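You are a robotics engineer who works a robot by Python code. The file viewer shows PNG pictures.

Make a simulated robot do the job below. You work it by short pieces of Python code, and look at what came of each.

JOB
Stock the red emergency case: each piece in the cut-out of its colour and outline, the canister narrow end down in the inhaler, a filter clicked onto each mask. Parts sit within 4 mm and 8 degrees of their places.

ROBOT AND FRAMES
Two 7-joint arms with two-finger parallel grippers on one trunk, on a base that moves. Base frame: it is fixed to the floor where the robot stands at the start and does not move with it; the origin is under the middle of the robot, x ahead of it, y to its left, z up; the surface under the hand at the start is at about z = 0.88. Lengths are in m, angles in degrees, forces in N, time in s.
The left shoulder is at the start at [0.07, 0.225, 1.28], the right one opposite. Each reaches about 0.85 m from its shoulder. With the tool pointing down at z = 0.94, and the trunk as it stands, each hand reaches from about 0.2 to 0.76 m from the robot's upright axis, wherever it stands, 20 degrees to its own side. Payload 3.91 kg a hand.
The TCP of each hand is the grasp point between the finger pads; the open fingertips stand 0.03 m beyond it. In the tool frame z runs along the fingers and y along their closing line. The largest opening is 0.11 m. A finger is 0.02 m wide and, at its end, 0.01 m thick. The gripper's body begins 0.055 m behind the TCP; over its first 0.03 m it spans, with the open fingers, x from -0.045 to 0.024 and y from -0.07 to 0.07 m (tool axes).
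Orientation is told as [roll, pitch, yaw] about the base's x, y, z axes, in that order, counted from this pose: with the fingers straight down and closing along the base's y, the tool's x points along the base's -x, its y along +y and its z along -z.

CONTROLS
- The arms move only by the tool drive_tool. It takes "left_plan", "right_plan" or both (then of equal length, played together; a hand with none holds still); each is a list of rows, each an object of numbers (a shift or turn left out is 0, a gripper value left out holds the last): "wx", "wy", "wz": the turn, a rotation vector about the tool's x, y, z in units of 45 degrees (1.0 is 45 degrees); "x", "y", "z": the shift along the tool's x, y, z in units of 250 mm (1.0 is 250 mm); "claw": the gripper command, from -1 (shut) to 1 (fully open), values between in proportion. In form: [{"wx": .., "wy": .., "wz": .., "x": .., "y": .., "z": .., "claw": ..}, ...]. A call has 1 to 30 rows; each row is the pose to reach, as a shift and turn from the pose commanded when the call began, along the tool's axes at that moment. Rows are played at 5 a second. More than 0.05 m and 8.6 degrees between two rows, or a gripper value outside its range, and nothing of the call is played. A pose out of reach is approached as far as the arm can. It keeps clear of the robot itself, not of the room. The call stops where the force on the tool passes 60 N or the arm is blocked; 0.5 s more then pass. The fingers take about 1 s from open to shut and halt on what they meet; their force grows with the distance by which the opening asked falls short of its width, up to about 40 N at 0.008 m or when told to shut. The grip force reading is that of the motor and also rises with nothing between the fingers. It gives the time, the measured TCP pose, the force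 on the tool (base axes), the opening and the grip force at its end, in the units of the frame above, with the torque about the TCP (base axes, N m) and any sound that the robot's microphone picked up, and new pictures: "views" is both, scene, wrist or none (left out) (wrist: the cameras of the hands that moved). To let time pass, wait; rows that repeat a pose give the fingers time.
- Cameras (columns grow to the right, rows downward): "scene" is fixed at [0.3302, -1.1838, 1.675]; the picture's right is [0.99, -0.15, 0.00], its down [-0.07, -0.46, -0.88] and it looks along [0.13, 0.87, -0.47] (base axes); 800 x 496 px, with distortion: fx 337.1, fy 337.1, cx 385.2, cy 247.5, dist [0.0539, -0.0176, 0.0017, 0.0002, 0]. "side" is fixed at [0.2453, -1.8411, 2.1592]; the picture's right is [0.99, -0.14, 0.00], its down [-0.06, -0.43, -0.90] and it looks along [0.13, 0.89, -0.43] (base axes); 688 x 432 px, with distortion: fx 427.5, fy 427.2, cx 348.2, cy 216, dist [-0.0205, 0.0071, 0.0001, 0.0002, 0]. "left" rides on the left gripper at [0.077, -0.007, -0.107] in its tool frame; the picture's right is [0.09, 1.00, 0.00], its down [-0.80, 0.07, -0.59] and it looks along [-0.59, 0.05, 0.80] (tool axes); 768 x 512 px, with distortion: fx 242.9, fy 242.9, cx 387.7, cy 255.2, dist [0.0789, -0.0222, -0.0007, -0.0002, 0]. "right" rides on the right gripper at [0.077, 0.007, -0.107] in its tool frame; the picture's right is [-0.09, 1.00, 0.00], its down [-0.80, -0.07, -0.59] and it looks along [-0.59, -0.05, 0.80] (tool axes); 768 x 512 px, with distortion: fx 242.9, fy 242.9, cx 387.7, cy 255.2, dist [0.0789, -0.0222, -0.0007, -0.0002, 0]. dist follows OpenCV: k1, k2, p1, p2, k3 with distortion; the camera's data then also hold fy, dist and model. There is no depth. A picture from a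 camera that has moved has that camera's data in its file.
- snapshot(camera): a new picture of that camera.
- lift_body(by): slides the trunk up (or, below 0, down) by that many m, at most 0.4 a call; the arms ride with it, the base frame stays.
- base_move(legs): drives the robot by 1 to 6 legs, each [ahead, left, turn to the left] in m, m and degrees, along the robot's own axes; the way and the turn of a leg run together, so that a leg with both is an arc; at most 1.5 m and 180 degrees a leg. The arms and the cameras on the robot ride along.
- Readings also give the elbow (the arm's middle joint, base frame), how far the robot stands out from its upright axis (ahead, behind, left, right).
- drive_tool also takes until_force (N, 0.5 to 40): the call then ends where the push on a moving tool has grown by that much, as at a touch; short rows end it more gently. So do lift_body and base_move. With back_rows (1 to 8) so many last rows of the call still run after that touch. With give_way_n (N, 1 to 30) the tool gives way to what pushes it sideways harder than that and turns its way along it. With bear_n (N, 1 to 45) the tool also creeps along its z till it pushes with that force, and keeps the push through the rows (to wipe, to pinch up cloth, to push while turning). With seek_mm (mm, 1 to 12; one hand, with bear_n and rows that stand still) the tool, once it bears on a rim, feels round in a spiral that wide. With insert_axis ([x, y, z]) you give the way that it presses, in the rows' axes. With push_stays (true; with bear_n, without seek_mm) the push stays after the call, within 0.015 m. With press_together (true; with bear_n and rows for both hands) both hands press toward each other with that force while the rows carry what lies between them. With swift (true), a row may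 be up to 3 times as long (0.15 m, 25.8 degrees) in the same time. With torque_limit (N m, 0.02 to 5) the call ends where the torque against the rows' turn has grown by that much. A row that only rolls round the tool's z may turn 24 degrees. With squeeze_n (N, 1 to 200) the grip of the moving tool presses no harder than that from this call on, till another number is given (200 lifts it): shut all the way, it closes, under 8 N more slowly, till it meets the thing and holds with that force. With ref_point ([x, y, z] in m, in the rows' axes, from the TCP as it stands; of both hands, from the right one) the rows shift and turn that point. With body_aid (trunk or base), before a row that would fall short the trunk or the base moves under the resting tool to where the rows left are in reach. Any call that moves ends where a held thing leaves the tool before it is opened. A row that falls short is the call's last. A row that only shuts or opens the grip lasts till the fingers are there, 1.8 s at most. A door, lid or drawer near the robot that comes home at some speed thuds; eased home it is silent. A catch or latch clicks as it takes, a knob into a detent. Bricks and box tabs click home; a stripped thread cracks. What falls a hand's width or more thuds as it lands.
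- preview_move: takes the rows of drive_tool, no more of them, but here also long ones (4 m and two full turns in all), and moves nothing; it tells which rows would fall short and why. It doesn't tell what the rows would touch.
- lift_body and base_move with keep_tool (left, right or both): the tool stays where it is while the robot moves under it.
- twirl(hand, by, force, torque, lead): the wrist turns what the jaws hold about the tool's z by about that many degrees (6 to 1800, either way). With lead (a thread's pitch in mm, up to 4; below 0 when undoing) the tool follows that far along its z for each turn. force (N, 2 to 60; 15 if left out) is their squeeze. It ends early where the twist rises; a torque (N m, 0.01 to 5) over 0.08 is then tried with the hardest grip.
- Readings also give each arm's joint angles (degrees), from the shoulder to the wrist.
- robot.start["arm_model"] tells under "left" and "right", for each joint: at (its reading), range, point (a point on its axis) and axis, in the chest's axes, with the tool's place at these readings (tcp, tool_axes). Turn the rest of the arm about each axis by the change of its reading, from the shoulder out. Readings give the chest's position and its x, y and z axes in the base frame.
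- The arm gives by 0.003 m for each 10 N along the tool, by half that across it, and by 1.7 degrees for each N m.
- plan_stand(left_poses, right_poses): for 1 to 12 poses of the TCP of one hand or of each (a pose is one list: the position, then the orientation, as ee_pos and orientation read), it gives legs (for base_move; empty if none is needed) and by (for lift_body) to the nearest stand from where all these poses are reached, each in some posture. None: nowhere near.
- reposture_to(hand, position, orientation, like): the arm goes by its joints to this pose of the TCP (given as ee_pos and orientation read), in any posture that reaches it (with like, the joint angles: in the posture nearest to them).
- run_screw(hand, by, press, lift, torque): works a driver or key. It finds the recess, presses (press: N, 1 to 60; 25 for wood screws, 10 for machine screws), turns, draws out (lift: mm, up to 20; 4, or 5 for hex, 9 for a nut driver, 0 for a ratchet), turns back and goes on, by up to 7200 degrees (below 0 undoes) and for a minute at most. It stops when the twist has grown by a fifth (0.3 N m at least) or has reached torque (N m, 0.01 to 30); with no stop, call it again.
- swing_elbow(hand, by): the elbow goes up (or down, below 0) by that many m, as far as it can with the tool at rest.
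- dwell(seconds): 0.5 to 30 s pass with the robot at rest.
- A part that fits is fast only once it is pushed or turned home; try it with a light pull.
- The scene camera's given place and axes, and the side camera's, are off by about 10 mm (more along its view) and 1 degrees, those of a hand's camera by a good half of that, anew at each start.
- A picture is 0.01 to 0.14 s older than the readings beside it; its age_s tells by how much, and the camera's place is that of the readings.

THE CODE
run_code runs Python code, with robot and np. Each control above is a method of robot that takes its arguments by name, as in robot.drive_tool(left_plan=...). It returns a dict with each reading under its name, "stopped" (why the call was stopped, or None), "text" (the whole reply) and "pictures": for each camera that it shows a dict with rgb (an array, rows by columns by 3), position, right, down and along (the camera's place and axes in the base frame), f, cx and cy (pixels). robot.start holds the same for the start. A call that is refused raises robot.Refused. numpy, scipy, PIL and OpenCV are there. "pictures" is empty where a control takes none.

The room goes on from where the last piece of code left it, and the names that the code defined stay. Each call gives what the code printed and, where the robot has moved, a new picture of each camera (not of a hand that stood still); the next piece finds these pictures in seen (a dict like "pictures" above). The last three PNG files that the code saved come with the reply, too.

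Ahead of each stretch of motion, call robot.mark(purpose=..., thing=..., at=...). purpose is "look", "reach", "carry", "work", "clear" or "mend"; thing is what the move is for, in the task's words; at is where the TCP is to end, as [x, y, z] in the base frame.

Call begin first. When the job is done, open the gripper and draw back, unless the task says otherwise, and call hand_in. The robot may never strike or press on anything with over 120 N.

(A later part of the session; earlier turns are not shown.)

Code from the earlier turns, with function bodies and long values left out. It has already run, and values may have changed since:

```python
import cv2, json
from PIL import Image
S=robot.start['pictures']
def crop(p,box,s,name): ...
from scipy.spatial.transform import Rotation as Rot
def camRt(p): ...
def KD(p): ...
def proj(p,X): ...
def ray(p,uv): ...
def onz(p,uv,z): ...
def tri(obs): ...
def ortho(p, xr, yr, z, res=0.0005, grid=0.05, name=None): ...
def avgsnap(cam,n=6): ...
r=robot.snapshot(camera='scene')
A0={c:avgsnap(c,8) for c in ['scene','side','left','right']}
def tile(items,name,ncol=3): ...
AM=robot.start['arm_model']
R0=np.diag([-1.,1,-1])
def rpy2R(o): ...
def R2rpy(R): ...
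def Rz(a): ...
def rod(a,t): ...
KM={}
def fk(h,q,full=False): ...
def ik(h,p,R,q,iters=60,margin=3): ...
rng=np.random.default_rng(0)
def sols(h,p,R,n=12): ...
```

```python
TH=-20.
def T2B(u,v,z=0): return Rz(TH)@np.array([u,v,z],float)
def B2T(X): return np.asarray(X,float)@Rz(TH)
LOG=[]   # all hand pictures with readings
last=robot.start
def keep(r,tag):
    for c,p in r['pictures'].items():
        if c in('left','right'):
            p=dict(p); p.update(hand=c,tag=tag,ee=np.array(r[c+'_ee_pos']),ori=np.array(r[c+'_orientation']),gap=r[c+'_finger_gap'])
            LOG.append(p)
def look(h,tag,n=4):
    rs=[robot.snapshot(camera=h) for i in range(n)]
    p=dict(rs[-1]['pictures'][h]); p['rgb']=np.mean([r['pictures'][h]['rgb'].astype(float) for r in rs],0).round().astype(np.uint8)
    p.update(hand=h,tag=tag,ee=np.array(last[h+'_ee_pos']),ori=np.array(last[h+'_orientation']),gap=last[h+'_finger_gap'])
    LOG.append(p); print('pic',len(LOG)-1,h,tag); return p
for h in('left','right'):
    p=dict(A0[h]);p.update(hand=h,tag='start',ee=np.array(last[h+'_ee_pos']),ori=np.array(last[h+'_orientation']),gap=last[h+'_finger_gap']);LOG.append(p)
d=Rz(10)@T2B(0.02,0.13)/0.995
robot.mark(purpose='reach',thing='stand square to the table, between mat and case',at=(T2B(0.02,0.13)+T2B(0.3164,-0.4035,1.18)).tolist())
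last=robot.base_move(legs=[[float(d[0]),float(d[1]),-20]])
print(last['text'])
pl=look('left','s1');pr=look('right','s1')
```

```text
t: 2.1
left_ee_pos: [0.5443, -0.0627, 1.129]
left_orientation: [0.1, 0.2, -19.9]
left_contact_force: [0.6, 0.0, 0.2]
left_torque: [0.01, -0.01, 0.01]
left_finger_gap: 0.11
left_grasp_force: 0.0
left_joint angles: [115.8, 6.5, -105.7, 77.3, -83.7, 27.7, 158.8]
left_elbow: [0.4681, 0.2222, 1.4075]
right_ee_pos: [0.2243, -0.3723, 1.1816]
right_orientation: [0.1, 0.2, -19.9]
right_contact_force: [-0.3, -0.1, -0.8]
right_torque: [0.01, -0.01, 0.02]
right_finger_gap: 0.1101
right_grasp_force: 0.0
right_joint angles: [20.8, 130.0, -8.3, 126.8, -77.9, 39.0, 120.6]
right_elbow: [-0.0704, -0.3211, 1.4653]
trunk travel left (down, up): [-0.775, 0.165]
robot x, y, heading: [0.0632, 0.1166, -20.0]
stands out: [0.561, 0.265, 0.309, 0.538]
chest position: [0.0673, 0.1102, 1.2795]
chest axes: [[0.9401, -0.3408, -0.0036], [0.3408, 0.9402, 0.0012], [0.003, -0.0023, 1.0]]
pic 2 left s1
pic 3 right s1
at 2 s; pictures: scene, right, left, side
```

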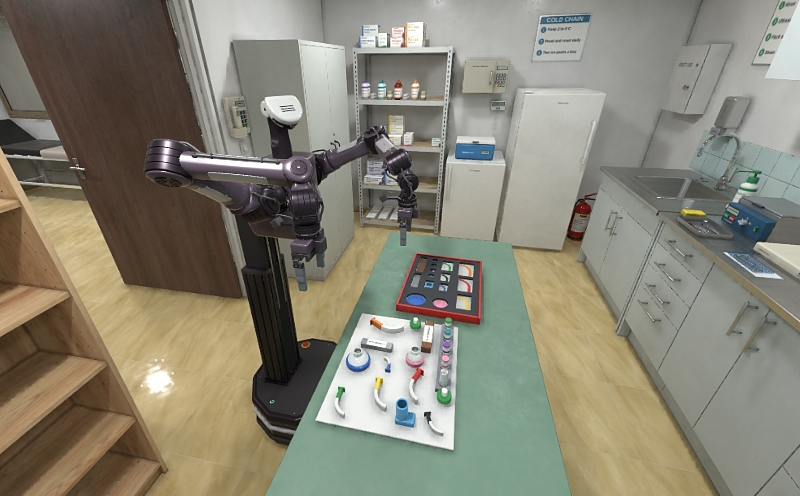

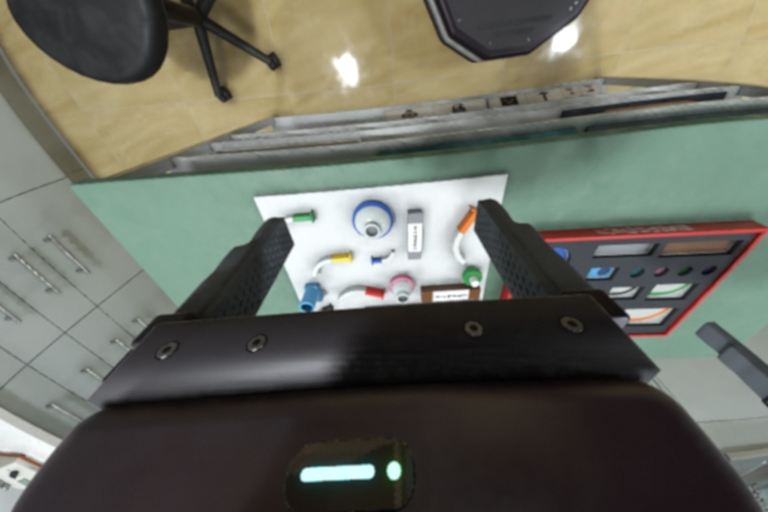

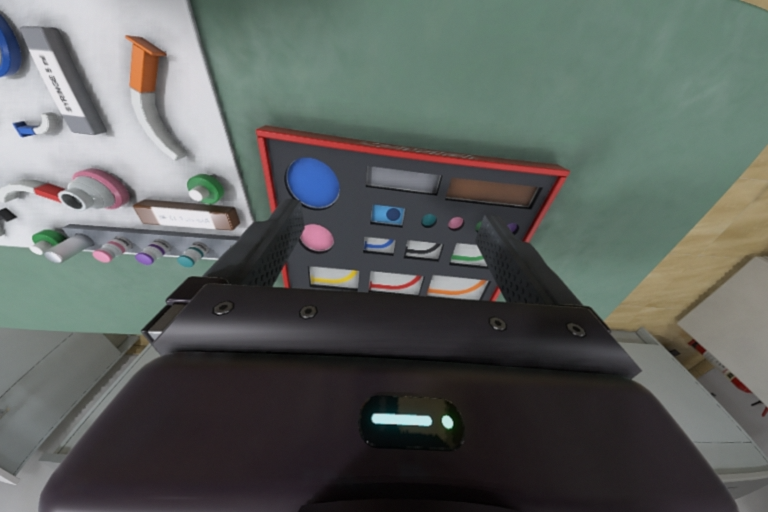

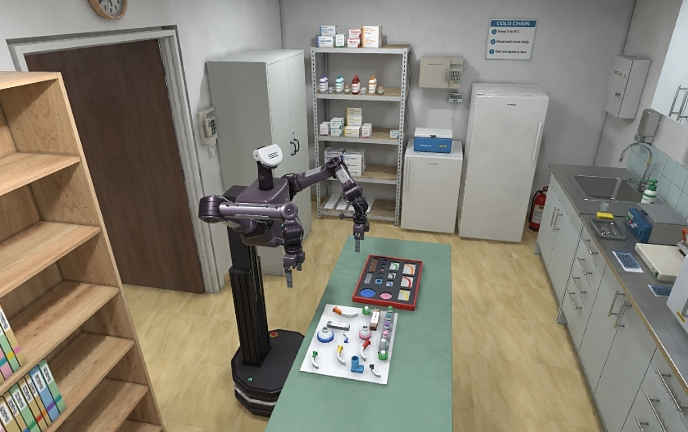

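```python
def orthoT(p,ur,vr,z,res=0.0005,grid=0.05,name=None,ang=None):
    ang=TH if ang is None else ang
    q=dict(p); M=Rz(ang)
    for k in('position','right','down','along'): q[k]=np.asarray(p[k])@M
    return ortho(q,ur,vr,z,res,grid,name)
orthoT(pr,(-0.2,0.7),(-1.3,0.9),0.0,0.0016,0.1,'a.png')
orthoT(pl,(0.36,0.86),(-0.55,0.45),0.885,0.0007,0.05,'b.png')
orthoT(pr,(0.33,0.86),(-0.55,0.45),0.885,0.0007,0.05,'c.png');
```

```text
at 2 s; pictures: a.png, b.png, c.png
```

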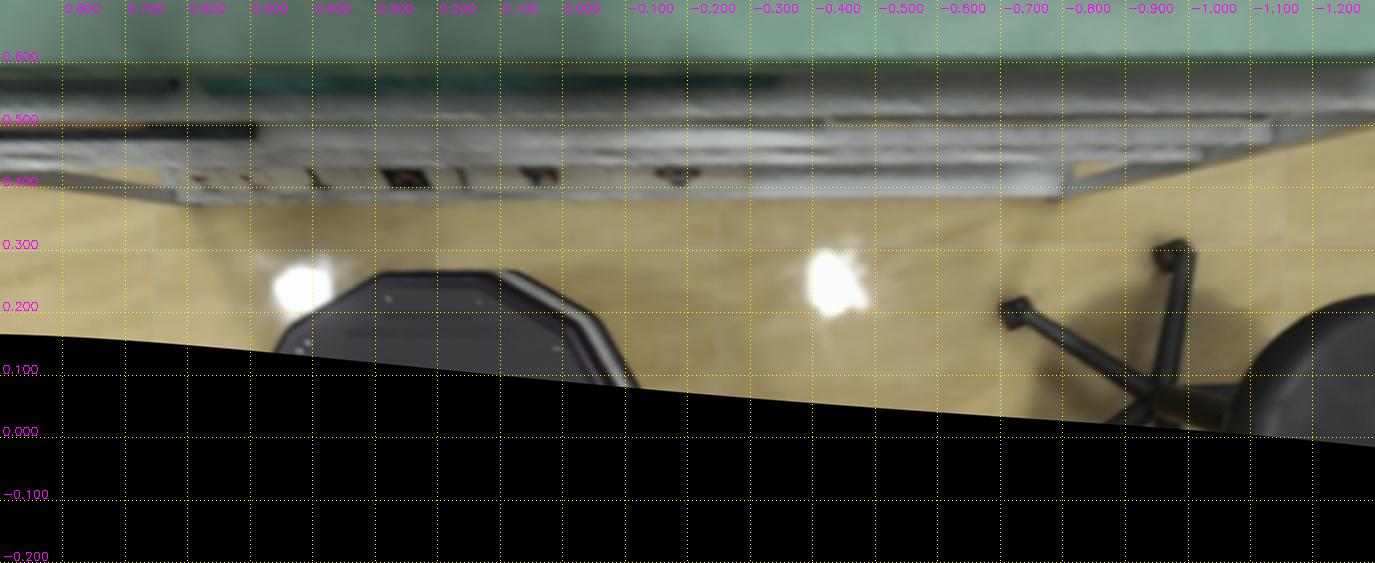

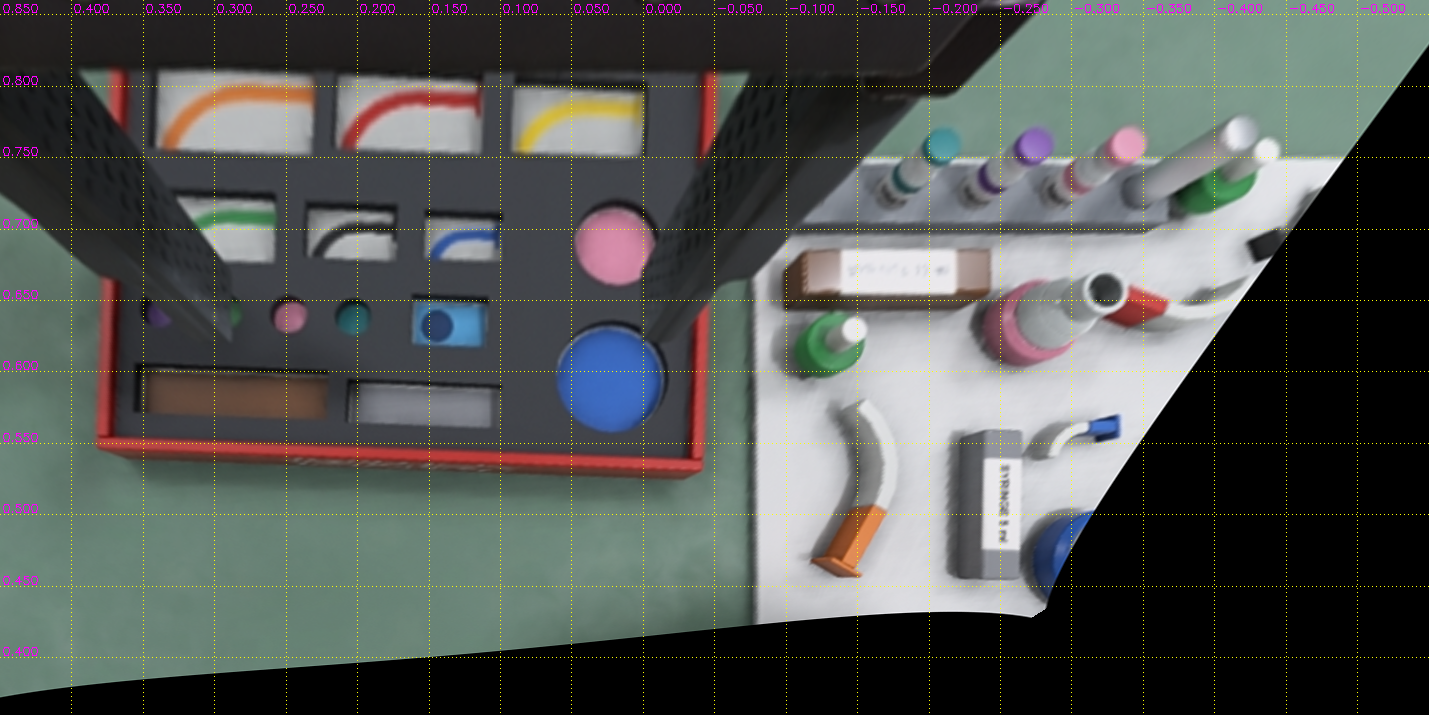

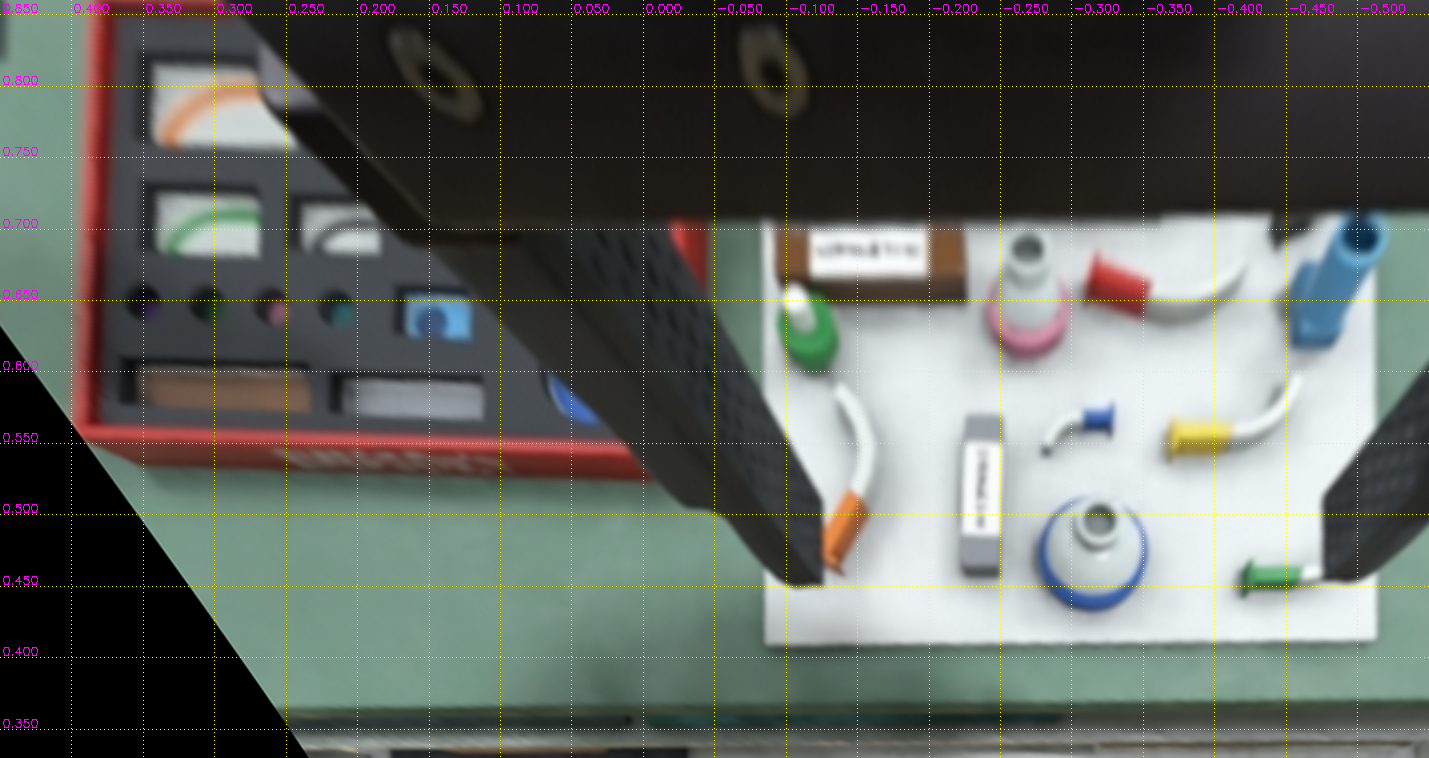

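```python
pl=look('left','s1b',10)
crop(pl,(0,150,260,290),6,'a.png')
crop(pl,(245,115,585,315),4.5,'b.png')
sc1=avgsnap('scene',8); sd1=avgsnap('side',8)
tile([(sc1,(270,180,350,300),7),(sc1,(370,120,440,255),6),(sd1,(265,190,325,295),8)],'c.png')
```

```text
pic 4 left s1b
at 2 s; pictures: a.png, b.png, c.png
```

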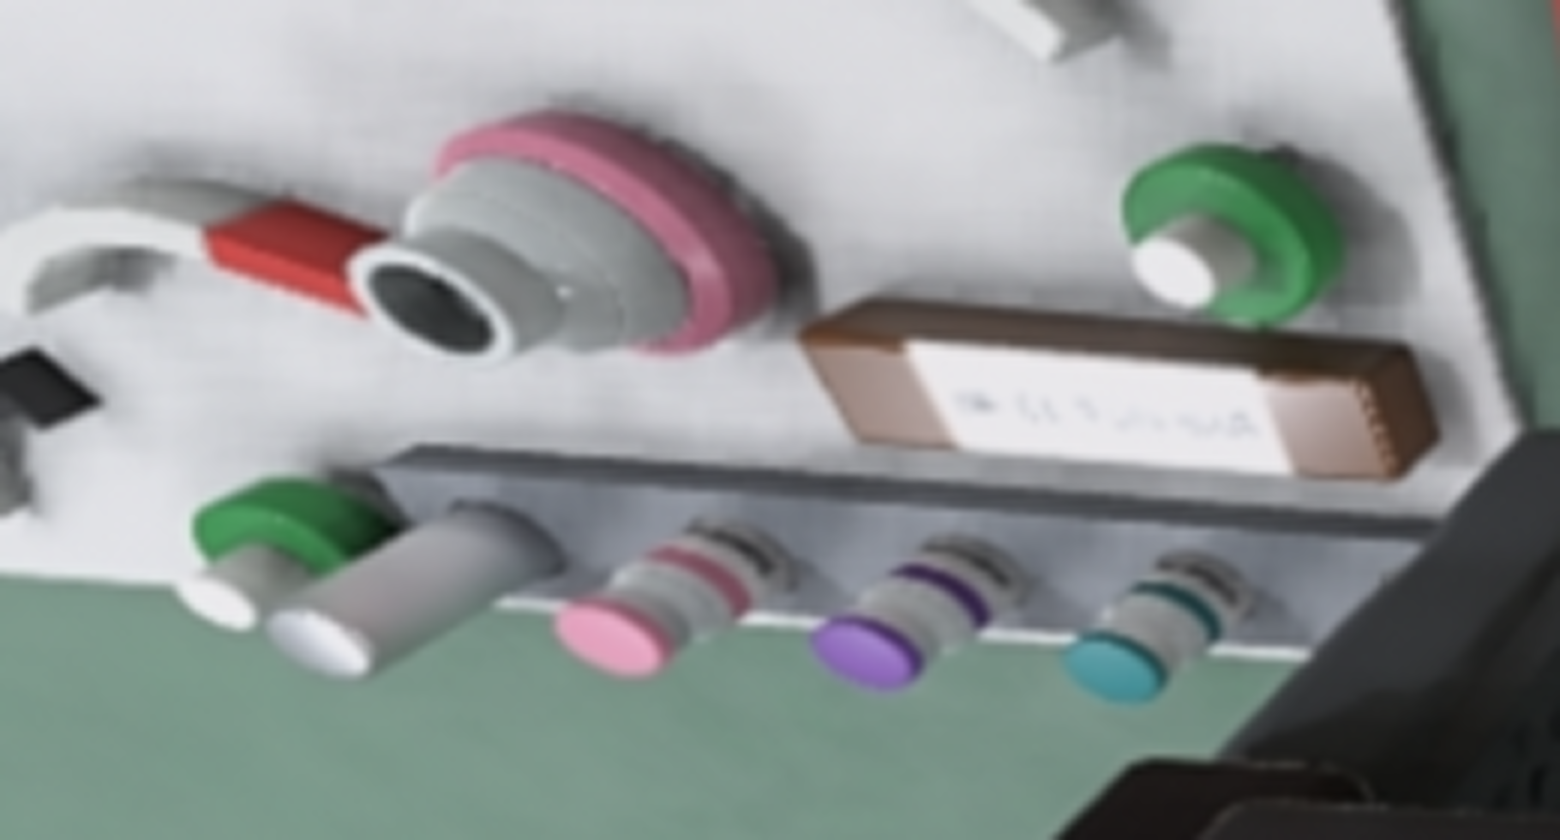

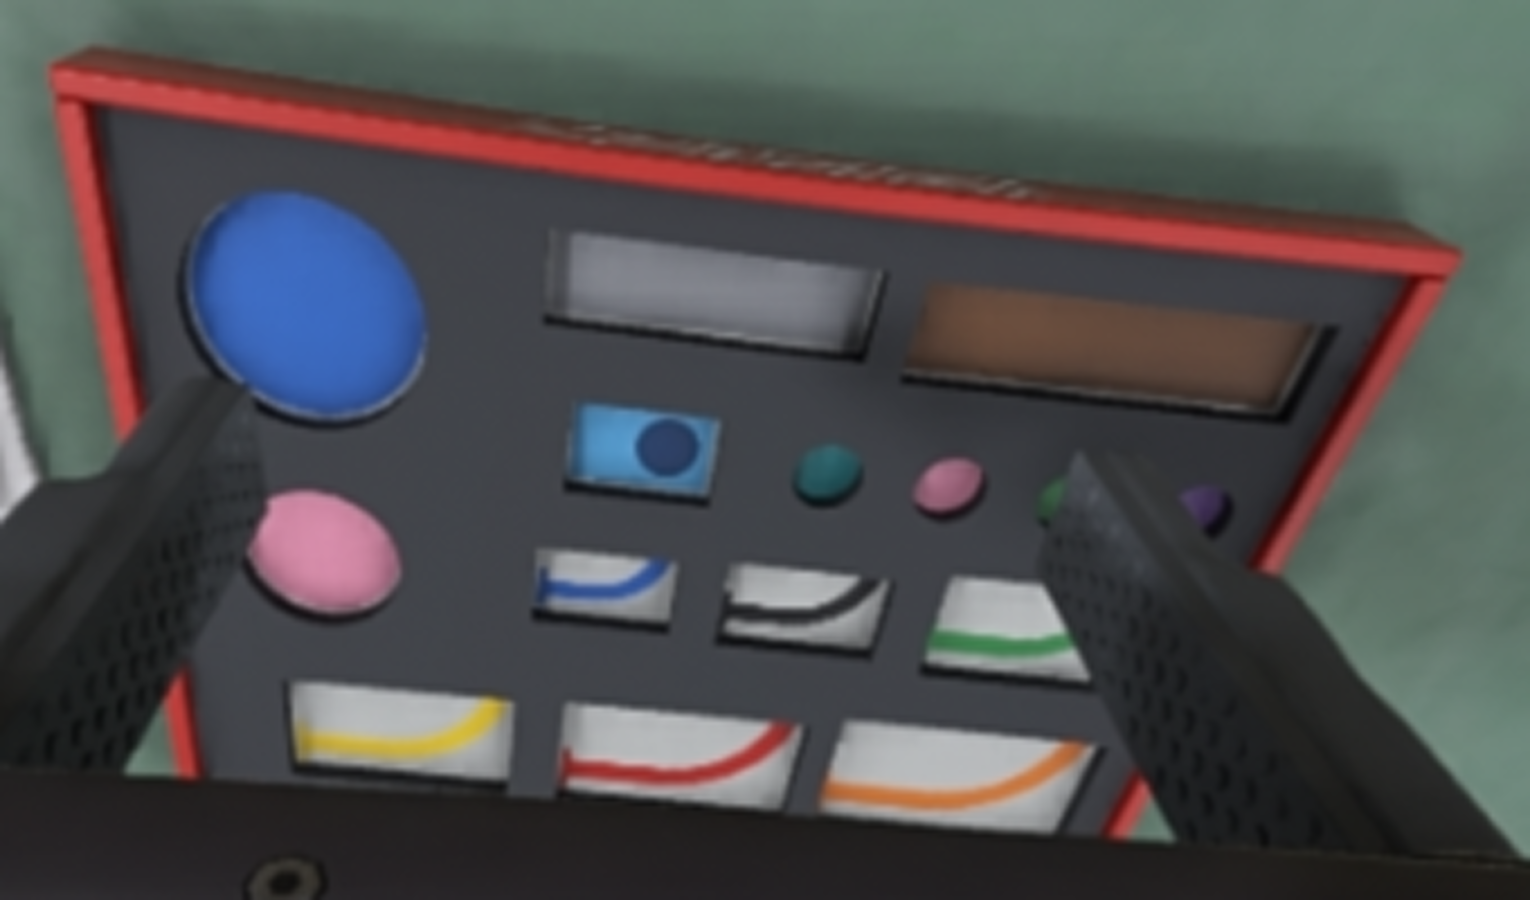

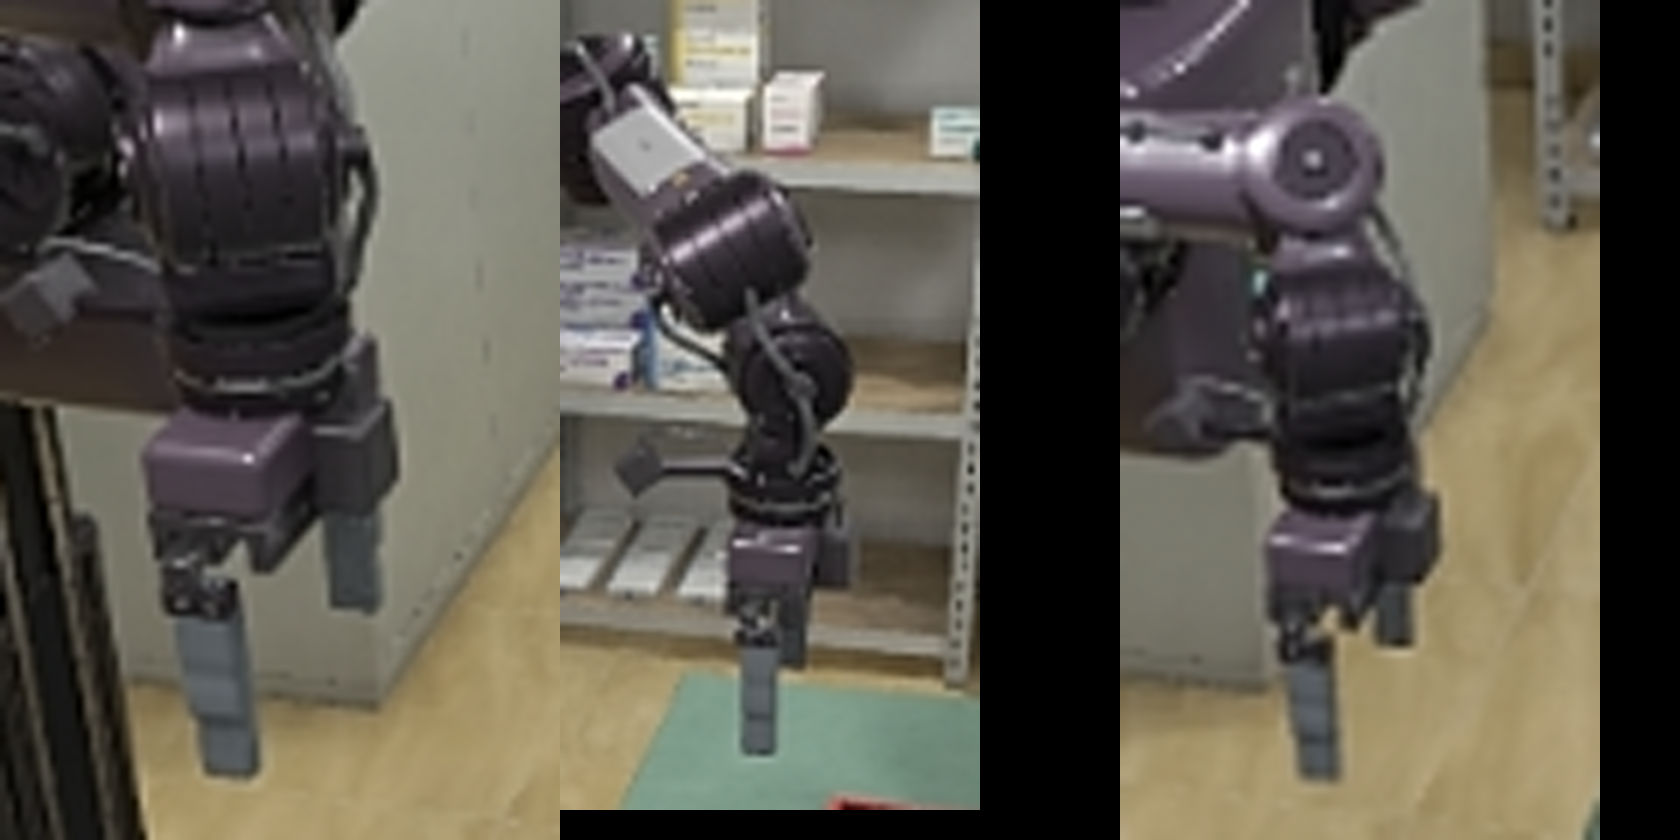

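```python
L0,Rr0,L1,Rr1=LOG[0],LOG[1],LOG[4],look('right','s1b',10)
crop(L0,(0,80,300,250),5,'a.png')
crop(Rr0,(195,50,520,315),4.5,'b.png')
crop(Rr1,(245,160,525,320),5.5,'c.png')
```

```text
pic 5 right s1b
at 2 s; pictures: a.png, b.png, c.png
```

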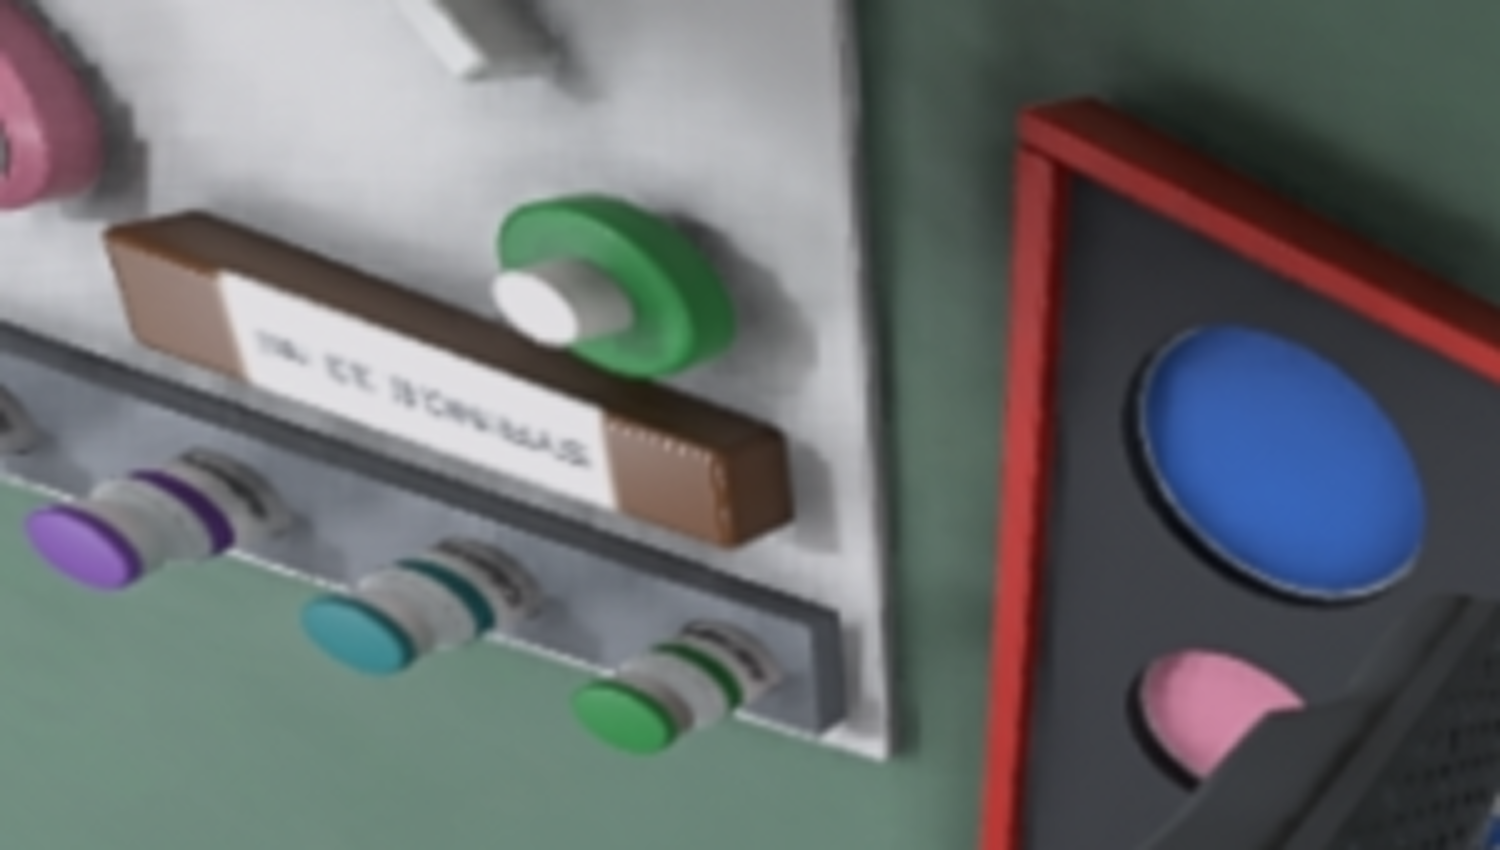

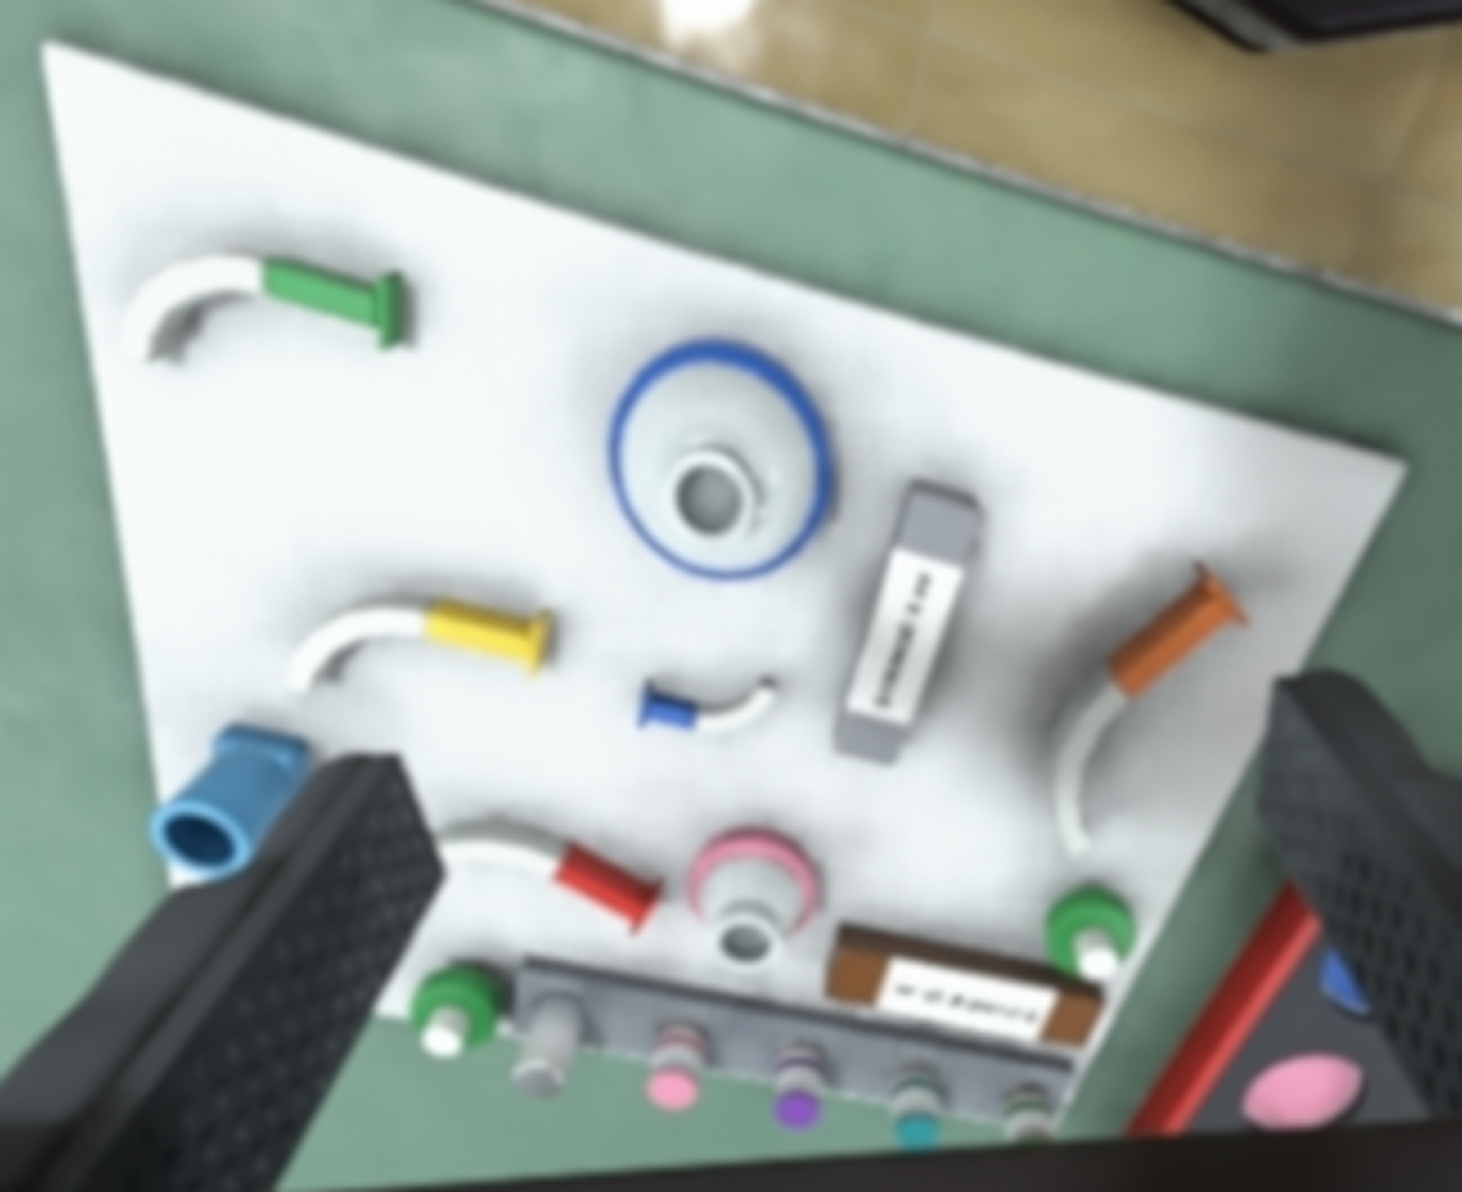

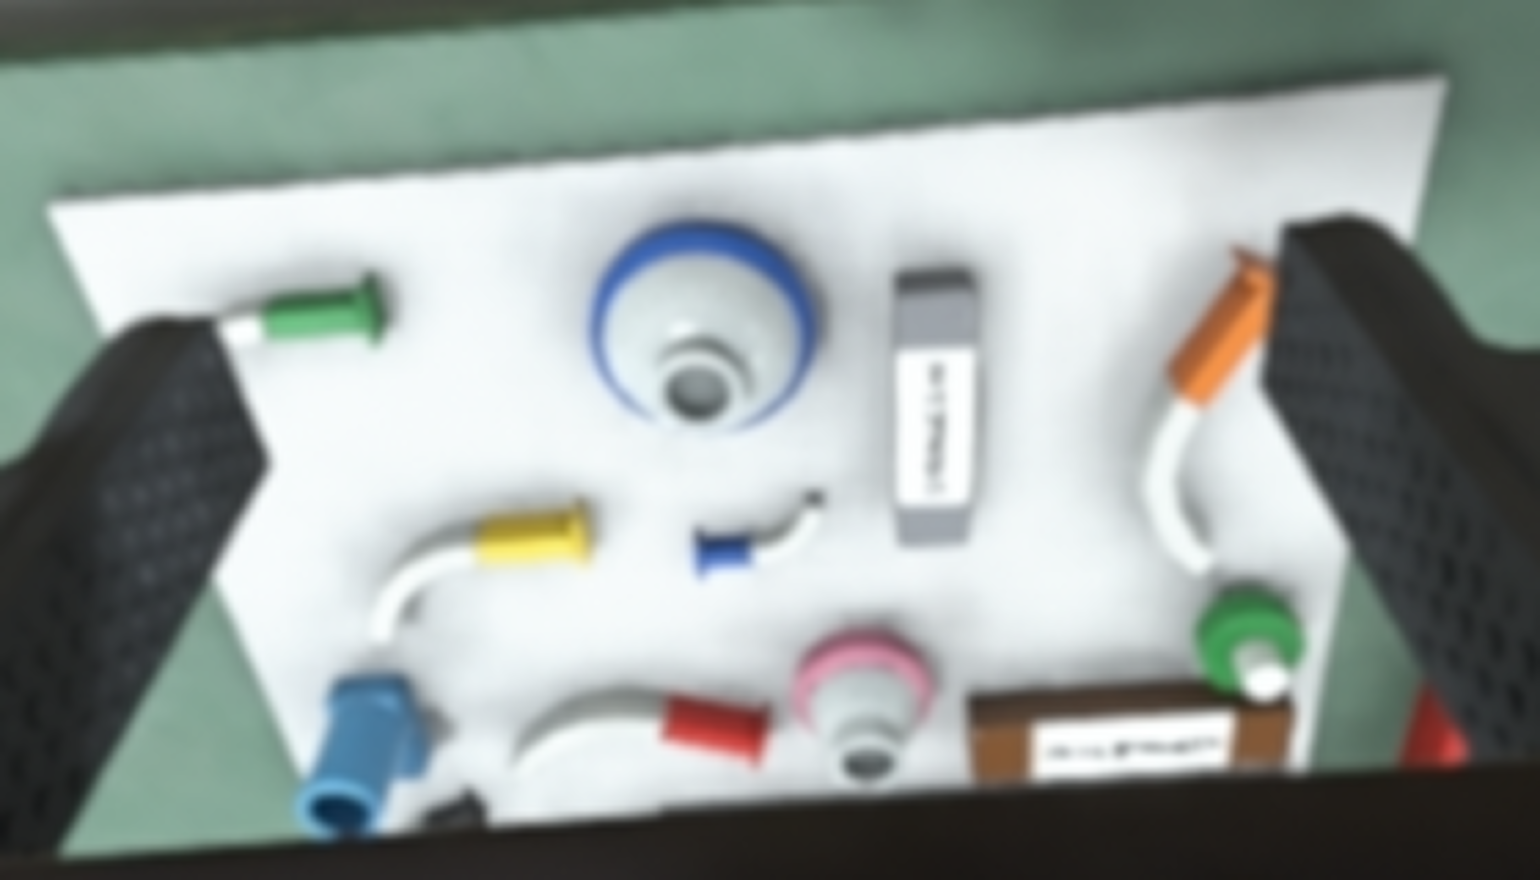

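```python
crop(sc1,(310,245,495,455),6,'a.png')
tile([(L0,(290,140,500,300),5),(Rr1,(560,205,768,345),5)],'b.png',1)
crop(sd1,(290,248,430,392),9,'c.png')
```

```text
at 2 s; pictures: a.png, b.png, c.png
```

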